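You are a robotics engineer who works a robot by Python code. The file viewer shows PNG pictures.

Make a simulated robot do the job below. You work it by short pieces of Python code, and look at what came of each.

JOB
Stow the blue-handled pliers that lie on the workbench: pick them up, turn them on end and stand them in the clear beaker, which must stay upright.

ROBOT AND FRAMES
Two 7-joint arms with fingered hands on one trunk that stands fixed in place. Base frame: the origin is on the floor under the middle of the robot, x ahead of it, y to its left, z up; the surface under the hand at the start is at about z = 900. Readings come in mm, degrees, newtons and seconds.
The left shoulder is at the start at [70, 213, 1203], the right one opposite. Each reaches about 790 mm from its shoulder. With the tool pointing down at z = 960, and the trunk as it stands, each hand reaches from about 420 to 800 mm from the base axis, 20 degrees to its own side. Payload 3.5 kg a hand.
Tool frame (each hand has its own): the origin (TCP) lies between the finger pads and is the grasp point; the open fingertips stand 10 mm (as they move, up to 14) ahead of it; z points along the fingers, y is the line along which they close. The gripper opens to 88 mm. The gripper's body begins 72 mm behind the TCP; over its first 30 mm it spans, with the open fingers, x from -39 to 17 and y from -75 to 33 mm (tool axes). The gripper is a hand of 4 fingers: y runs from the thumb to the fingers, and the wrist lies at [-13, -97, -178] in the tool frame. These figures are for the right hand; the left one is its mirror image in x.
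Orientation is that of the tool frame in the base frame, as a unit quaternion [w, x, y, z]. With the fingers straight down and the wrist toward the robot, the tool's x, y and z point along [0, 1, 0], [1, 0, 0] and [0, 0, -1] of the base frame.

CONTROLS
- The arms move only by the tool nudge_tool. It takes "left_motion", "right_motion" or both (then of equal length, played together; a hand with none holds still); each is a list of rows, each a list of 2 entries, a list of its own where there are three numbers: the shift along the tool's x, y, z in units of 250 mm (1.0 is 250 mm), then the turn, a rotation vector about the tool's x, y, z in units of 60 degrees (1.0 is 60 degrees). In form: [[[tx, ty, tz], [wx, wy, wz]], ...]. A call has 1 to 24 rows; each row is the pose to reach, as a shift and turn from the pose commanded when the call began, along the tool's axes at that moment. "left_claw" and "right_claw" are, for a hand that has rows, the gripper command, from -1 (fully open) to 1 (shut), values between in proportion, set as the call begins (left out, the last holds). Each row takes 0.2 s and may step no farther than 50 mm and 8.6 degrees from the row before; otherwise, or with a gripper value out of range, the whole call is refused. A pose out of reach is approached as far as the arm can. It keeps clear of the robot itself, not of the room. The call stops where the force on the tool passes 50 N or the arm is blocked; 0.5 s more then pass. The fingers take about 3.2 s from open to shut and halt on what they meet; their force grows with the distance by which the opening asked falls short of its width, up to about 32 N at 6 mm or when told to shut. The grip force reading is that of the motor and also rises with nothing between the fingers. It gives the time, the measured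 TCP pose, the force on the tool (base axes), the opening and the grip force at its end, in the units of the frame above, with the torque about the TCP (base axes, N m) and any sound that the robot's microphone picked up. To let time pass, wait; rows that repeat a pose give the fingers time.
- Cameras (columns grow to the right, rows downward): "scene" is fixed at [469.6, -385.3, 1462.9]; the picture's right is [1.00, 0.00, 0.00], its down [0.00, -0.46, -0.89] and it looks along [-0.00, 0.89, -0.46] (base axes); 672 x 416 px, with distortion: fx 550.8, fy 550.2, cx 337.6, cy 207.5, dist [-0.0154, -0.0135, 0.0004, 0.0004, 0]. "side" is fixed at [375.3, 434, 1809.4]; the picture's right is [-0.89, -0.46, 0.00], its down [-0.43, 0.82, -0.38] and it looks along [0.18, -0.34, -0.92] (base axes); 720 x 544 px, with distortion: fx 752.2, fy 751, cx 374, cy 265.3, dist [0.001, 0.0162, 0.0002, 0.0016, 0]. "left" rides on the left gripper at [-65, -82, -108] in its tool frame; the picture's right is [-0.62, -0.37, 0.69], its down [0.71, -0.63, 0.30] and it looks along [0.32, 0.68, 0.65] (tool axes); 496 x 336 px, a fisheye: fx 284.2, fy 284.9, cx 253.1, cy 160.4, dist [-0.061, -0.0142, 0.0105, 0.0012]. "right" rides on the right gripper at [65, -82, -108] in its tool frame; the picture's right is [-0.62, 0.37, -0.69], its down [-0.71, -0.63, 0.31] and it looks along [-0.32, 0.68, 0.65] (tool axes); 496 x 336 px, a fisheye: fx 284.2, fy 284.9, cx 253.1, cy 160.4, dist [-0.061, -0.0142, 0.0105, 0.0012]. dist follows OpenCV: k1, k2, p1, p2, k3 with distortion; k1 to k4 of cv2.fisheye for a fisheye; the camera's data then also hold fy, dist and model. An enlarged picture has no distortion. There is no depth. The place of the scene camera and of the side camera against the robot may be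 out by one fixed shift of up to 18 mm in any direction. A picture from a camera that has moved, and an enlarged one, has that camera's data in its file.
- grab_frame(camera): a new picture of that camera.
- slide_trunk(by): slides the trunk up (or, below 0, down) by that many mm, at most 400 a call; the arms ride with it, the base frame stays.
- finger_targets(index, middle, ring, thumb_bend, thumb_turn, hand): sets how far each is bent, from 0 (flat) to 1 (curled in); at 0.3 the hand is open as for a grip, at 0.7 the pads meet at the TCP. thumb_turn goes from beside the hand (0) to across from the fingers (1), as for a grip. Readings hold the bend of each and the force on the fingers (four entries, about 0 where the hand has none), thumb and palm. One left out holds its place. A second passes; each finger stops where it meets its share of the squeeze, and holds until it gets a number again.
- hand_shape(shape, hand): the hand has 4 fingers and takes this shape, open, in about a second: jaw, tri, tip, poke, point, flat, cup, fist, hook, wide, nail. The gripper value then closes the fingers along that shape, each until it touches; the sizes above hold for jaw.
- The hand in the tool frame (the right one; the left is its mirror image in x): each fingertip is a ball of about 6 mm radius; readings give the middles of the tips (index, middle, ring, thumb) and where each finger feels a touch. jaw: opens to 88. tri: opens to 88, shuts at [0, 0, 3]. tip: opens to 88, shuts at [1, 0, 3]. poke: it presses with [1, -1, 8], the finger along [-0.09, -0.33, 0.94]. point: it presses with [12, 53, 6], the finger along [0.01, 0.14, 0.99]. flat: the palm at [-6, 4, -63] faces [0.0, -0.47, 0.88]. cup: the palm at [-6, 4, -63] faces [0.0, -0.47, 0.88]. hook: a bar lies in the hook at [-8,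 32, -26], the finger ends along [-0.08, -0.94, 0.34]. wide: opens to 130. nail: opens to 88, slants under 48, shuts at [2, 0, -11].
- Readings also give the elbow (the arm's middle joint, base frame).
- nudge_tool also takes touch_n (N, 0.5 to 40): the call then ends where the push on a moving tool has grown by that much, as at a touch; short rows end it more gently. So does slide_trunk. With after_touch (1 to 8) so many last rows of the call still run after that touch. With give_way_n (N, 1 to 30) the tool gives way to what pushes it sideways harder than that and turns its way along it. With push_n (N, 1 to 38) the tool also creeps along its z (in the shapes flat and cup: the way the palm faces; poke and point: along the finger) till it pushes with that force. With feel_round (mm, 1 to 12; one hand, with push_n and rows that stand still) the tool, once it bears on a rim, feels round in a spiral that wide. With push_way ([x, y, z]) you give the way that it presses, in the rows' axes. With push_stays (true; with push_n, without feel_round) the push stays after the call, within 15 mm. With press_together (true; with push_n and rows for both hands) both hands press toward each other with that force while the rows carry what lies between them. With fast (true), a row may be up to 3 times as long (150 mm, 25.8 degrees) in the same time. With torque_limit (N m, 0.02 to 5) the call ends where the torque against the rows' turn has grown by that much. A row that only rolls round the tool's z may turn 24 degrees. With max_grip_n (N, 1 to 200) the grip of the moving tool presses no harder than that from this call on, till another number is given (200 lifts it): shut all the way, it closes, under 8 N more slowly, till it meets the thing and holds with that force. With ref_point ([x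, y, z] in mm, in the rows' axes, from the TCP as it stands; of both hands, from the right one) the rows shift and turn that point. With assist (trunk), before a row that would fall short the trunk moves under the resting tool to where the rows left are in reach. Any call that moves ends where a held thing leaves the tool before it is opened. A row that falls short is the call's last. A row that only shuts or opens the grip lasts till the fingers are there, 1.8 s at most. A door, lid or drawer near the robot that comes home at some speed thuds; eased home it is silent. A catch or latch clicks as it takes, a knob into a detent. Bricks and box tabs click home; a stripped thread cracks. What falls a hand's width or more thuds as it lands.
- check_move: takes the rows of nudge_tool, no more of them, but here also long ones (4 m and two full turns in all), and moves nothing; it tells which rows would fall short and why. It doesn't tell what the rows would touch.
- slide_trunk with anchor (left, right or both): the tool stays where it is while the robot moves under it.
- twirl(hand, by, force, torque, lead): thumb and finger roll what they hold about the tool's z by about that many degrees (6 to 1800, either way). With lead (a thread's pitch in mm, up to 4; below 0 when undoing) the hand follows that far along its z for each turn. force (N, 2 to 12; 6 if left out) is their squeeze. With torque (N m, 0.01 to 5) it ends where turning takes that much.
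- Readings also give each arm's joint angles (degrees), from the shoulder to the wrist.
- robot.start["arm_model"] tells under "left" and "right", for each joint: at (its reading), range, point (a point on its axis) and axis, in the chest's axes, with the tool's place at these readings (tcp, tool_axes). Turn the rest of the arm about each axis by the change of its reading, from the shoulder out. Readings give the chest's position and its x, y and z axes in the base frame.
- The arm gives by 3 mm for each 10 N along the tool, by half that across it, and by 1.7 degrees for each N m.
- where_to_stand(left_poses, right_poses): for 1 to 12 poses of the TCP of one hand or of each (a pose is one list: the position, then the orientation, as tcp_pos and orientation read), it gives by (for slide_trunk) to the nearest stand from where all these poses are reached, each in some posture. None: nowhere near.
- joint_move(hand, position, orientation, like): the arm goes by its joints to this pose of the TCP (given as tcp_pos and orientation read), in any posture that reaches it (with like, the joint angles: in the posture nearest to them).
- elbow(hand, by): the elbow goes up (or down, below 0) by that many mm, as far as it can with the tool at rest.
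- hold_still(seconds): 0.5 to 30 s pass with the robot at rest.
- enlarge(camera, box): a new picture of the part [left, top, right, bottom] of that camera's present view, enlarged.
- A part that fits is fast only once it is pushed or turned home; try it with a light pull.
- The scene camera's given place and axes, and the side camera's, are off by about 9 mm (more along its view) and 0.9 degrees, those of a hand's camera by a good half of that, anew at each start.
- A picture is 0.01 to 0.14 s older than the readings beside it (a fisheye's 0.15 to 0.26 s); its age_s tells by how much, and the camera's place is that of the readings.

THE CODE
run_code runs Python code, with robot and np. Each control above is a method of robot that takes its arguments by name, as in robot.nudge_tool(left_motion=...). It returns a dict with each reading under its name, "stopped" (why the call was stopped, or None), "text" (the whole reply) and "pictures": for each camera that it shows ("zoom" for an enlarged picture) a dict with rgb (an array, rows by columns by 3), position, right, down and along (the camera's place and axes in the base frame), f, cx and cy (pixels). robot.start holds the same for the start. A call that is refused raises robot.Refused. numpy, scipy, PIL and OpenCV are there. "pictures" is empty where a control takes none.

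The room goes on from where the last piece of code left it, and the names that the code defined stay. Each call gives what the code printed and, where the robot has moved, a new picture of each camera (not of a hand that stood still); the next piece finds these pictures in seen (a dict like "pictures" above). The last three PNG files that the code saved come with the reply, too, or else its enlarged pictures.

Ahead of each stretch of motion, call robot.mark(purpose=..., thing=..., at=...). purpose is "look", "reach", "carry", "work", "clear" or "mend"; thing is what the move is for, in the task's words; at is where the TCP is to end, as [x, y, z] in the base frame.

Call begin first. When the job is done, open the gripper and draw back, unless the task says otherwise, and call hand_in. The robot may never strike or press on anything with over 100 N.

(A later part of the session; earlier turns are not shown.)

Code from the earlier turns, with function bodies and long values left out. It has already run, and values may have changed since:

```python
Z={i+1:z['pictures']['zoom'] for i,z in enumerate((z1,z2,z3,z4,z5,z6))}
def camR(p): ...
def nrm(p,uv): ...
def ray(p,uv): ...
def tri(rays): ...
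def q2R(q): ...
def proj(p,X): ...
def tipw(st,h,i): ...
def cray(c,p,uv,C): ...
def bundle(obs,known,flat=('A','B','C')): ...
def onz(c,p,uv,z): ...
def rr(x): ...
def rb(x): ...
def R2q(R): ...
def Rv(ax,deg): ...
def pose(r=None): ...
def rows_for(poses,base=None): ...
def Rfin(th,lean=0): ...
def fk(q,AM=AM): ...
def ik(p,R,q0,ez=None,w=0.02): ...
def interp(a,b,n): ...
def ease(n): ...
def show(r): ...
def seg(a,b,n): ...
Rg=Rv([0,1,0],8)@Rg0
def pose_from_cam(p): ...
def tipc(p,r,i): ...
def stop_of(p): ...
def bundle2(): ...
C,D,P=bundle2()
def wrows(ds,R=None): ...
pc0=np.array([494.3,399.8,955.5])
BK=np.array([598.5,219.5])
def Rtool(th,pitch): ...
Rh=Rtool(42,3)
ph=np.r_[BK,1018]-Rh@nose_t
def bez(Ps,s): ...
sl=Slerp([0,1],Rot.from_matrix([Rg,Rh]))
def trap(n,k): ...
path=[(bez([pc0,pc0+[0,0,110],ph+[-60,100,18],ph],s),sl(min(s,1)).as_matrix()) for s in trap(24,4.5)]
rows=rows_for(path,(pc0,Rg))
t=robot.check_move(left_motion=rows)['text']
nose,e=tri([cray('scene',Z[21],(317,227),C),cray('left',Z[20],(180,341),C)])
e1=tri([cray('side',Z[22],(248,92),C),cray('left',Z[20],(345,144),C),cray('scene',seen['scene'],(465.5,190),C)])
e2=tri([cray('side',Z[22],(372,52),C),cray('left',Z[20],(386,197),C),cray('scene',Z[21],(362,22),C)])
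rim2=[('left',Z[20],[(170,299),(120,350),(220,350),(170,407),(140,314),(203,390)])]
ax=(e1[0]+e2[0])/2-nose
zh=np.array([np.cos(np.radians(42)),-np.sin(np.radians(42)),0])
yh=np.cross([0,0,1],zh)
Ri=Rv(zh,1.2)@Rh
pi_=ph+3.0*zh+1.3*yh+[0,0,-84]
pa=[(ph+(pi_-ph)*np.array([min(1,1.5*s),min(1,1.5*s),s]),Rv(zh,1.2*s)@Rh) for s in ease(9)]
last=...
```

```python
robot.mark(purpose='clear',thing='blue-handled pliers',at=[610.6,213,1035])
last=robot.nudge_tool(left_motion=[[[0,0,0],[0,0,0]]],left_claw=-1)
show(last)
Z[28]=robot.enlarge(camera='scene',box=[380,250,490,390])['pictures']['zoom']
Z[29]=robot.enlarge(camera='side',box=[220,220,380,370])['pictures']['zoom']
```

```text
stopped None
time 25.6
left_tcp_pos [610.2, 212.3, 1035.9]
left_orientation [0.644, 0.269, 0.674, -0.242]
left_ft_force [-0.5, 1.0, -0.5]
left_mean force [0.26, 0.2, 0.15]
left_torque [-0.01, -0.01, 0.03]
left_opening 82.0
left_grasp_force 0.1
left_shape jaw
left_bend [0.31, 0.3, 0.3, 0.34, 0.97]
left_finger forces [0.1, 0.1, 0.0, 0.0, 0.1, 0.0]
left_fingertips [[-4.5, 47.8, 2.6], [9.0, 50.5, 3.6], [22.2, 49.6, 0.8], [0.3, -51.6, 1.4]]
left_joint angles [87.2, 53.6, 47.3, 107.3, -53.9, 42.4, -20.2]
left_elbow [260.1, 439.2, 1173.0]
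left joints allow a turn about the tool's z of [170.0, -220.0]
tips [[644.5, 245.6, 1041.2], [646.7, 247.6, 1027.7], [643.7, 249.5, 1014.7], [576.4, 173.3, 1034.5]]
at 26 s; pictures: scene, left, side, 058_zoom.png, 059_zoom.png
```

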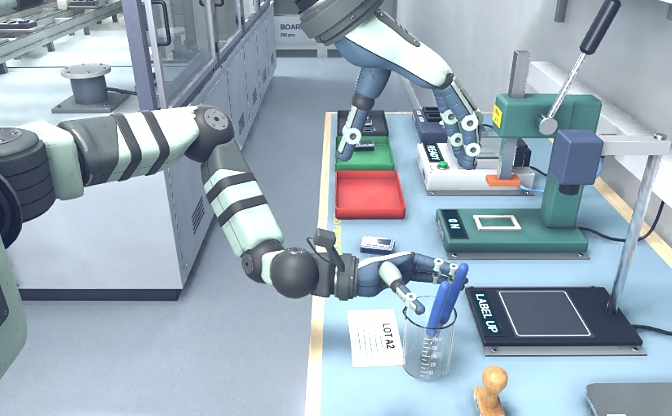

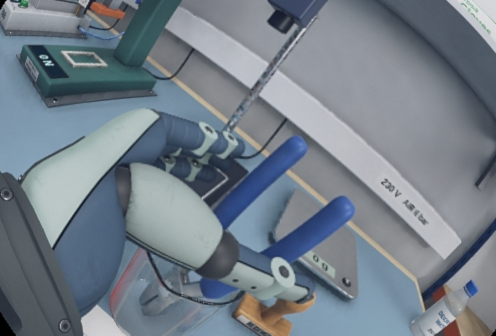

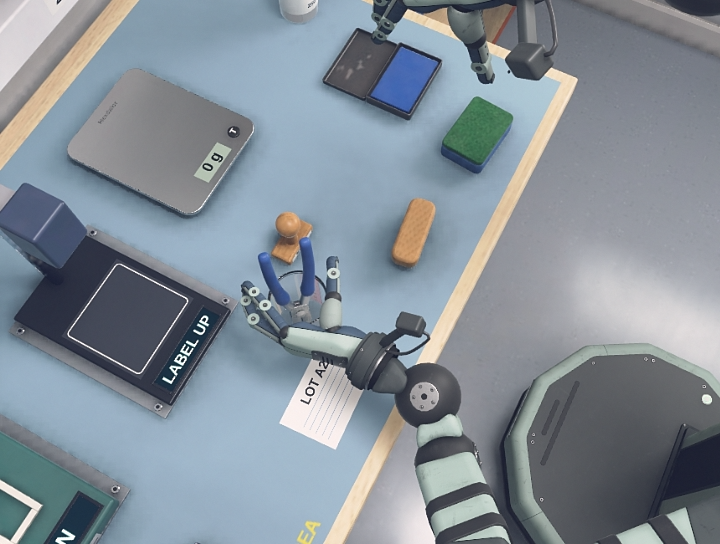

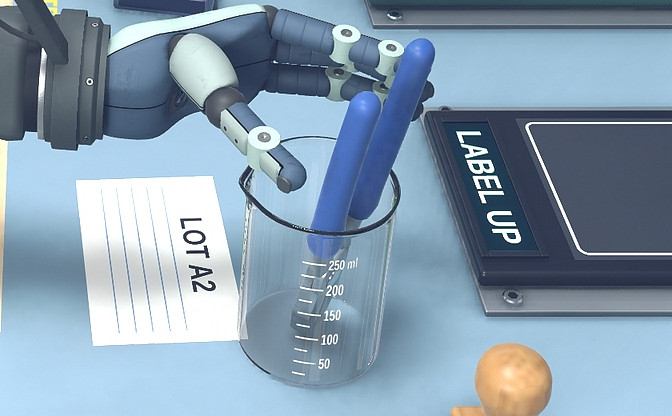

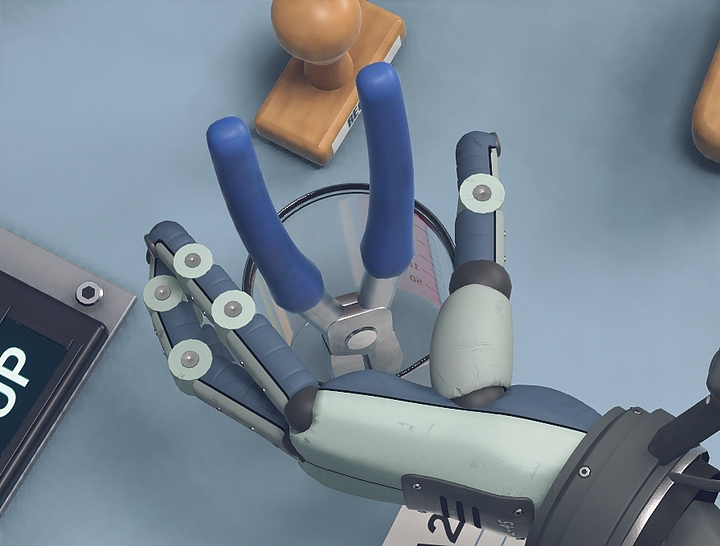

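```python
dv=-120*zh+np.array([0,15,70])
rows=wrows([bez([[0,0,0],-60*zh+np.array([0,0,22]),dv],s) for s in ease(9)],Ri)
t=robot.check_move(left_motion=rows)['text'];print(t)
if t.startswith('every'):
    robot.mark(purpose='clear',thing='blue-handled pliers',at=(pose()[0]+dv).round(1).tolist())
    last=robot.nudge_tool(left_motion=rows)
    show(last)
    Z[30]=robot.enlarge(camera='scene',box=[380,250,490,390])['pictures']['zoom']
    Z[31]=robot.enlarge(camera='side',box=[220,220,380,370])['pictures']['zoom']
```

```text
every row is in reach
left fingertips at the last pose, as now bent (base frame): [[556.0, 341.0, 1112.0], [558.0, 343.0, 1098.0], [556.0, 346.0, 1084.0], [488.0, 270.0, 1104.0]]
stopped None
time 27.9
left_tcp_pos [521.1, 308.6, 1106.3]
left_orientation [0.644, 0.269, 0.674, -0.242]
left_ft_force [-0.1, 0.4, 0.4]
left_torque [-0.03, -0.01, 0.01]
left_opening 82.0
left_grasp_force 0.0
left_shape jaw
left_bend [0.31, 0.3, 0.3, 0.34, 0.97]
left_finger forces [0.0, 0.0, 0.1, 0.0, 0.1, 0.0]
left_fingertips [[-4.5, 47.8, 2.6], [9.0, 50.5, 3.6], [22.2, 49.6, 0.8], [0.3, -51.6, 1.4]]
left_joint angles [106.0, 90.1, 44.2, 128.5, -32.3, 28.2, -22.6]
left_elbow [94.1, 507.4, 1188.6]
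left joints allow a turn about the tool's z of [210.0, -180.0]
tips [[555.4, 341.9, 1111.6], [557.6, 343.9, 1098.1], [554.6, 345.8, 1085.1], [487.3, 269.6, 1104.9]]
at 28 s; pictures: scene, left, side, 063_zoom.png, 064_zoom.png
```

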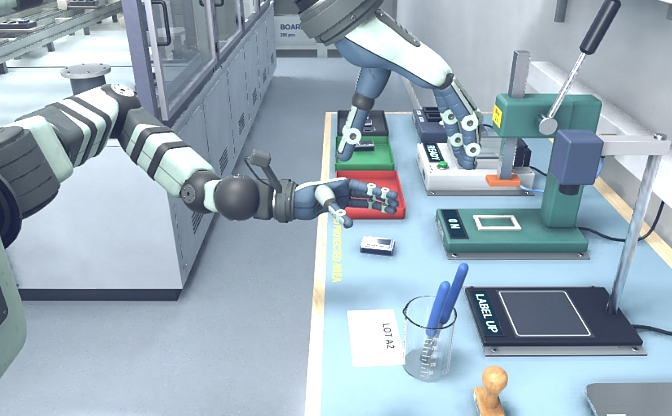

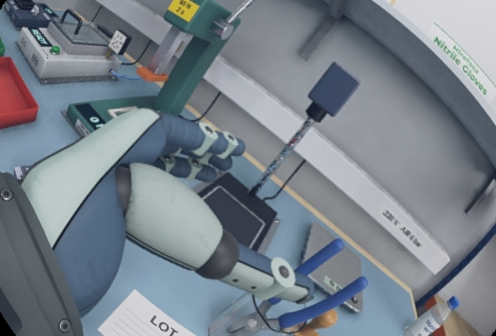

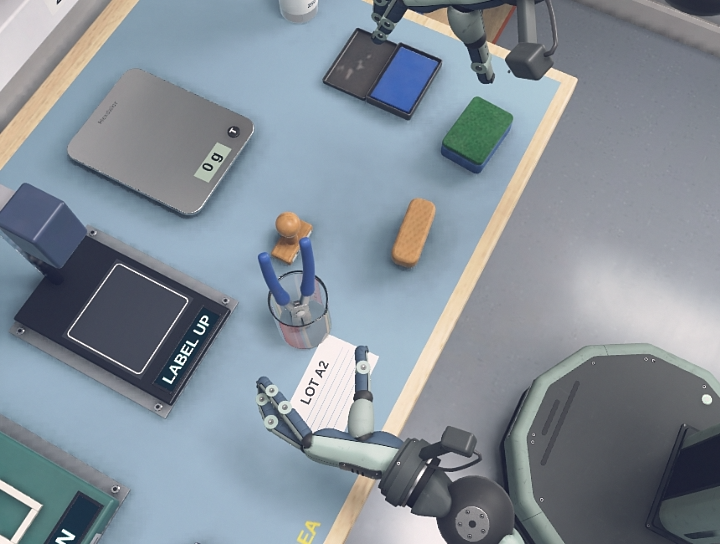

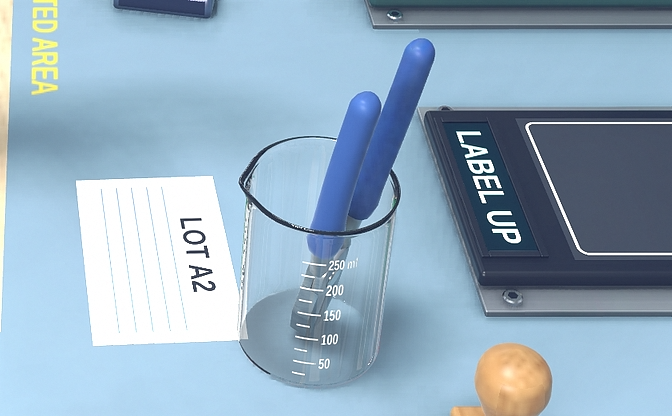

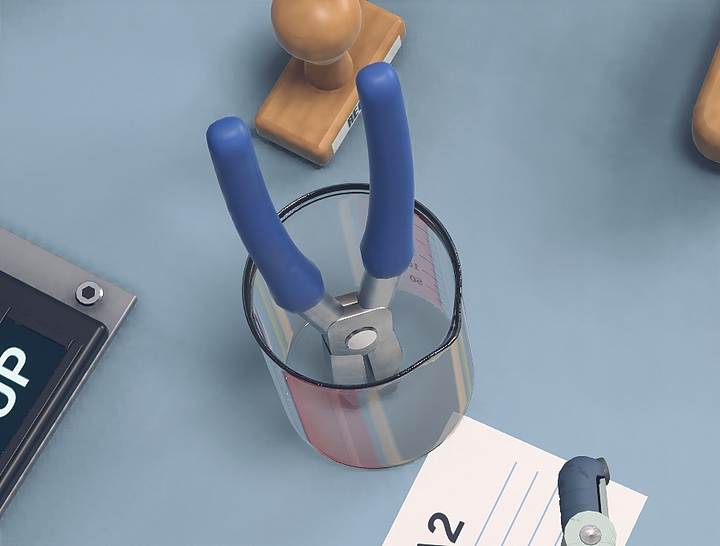

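Request:
hand_in()

```text
Handed in.
```

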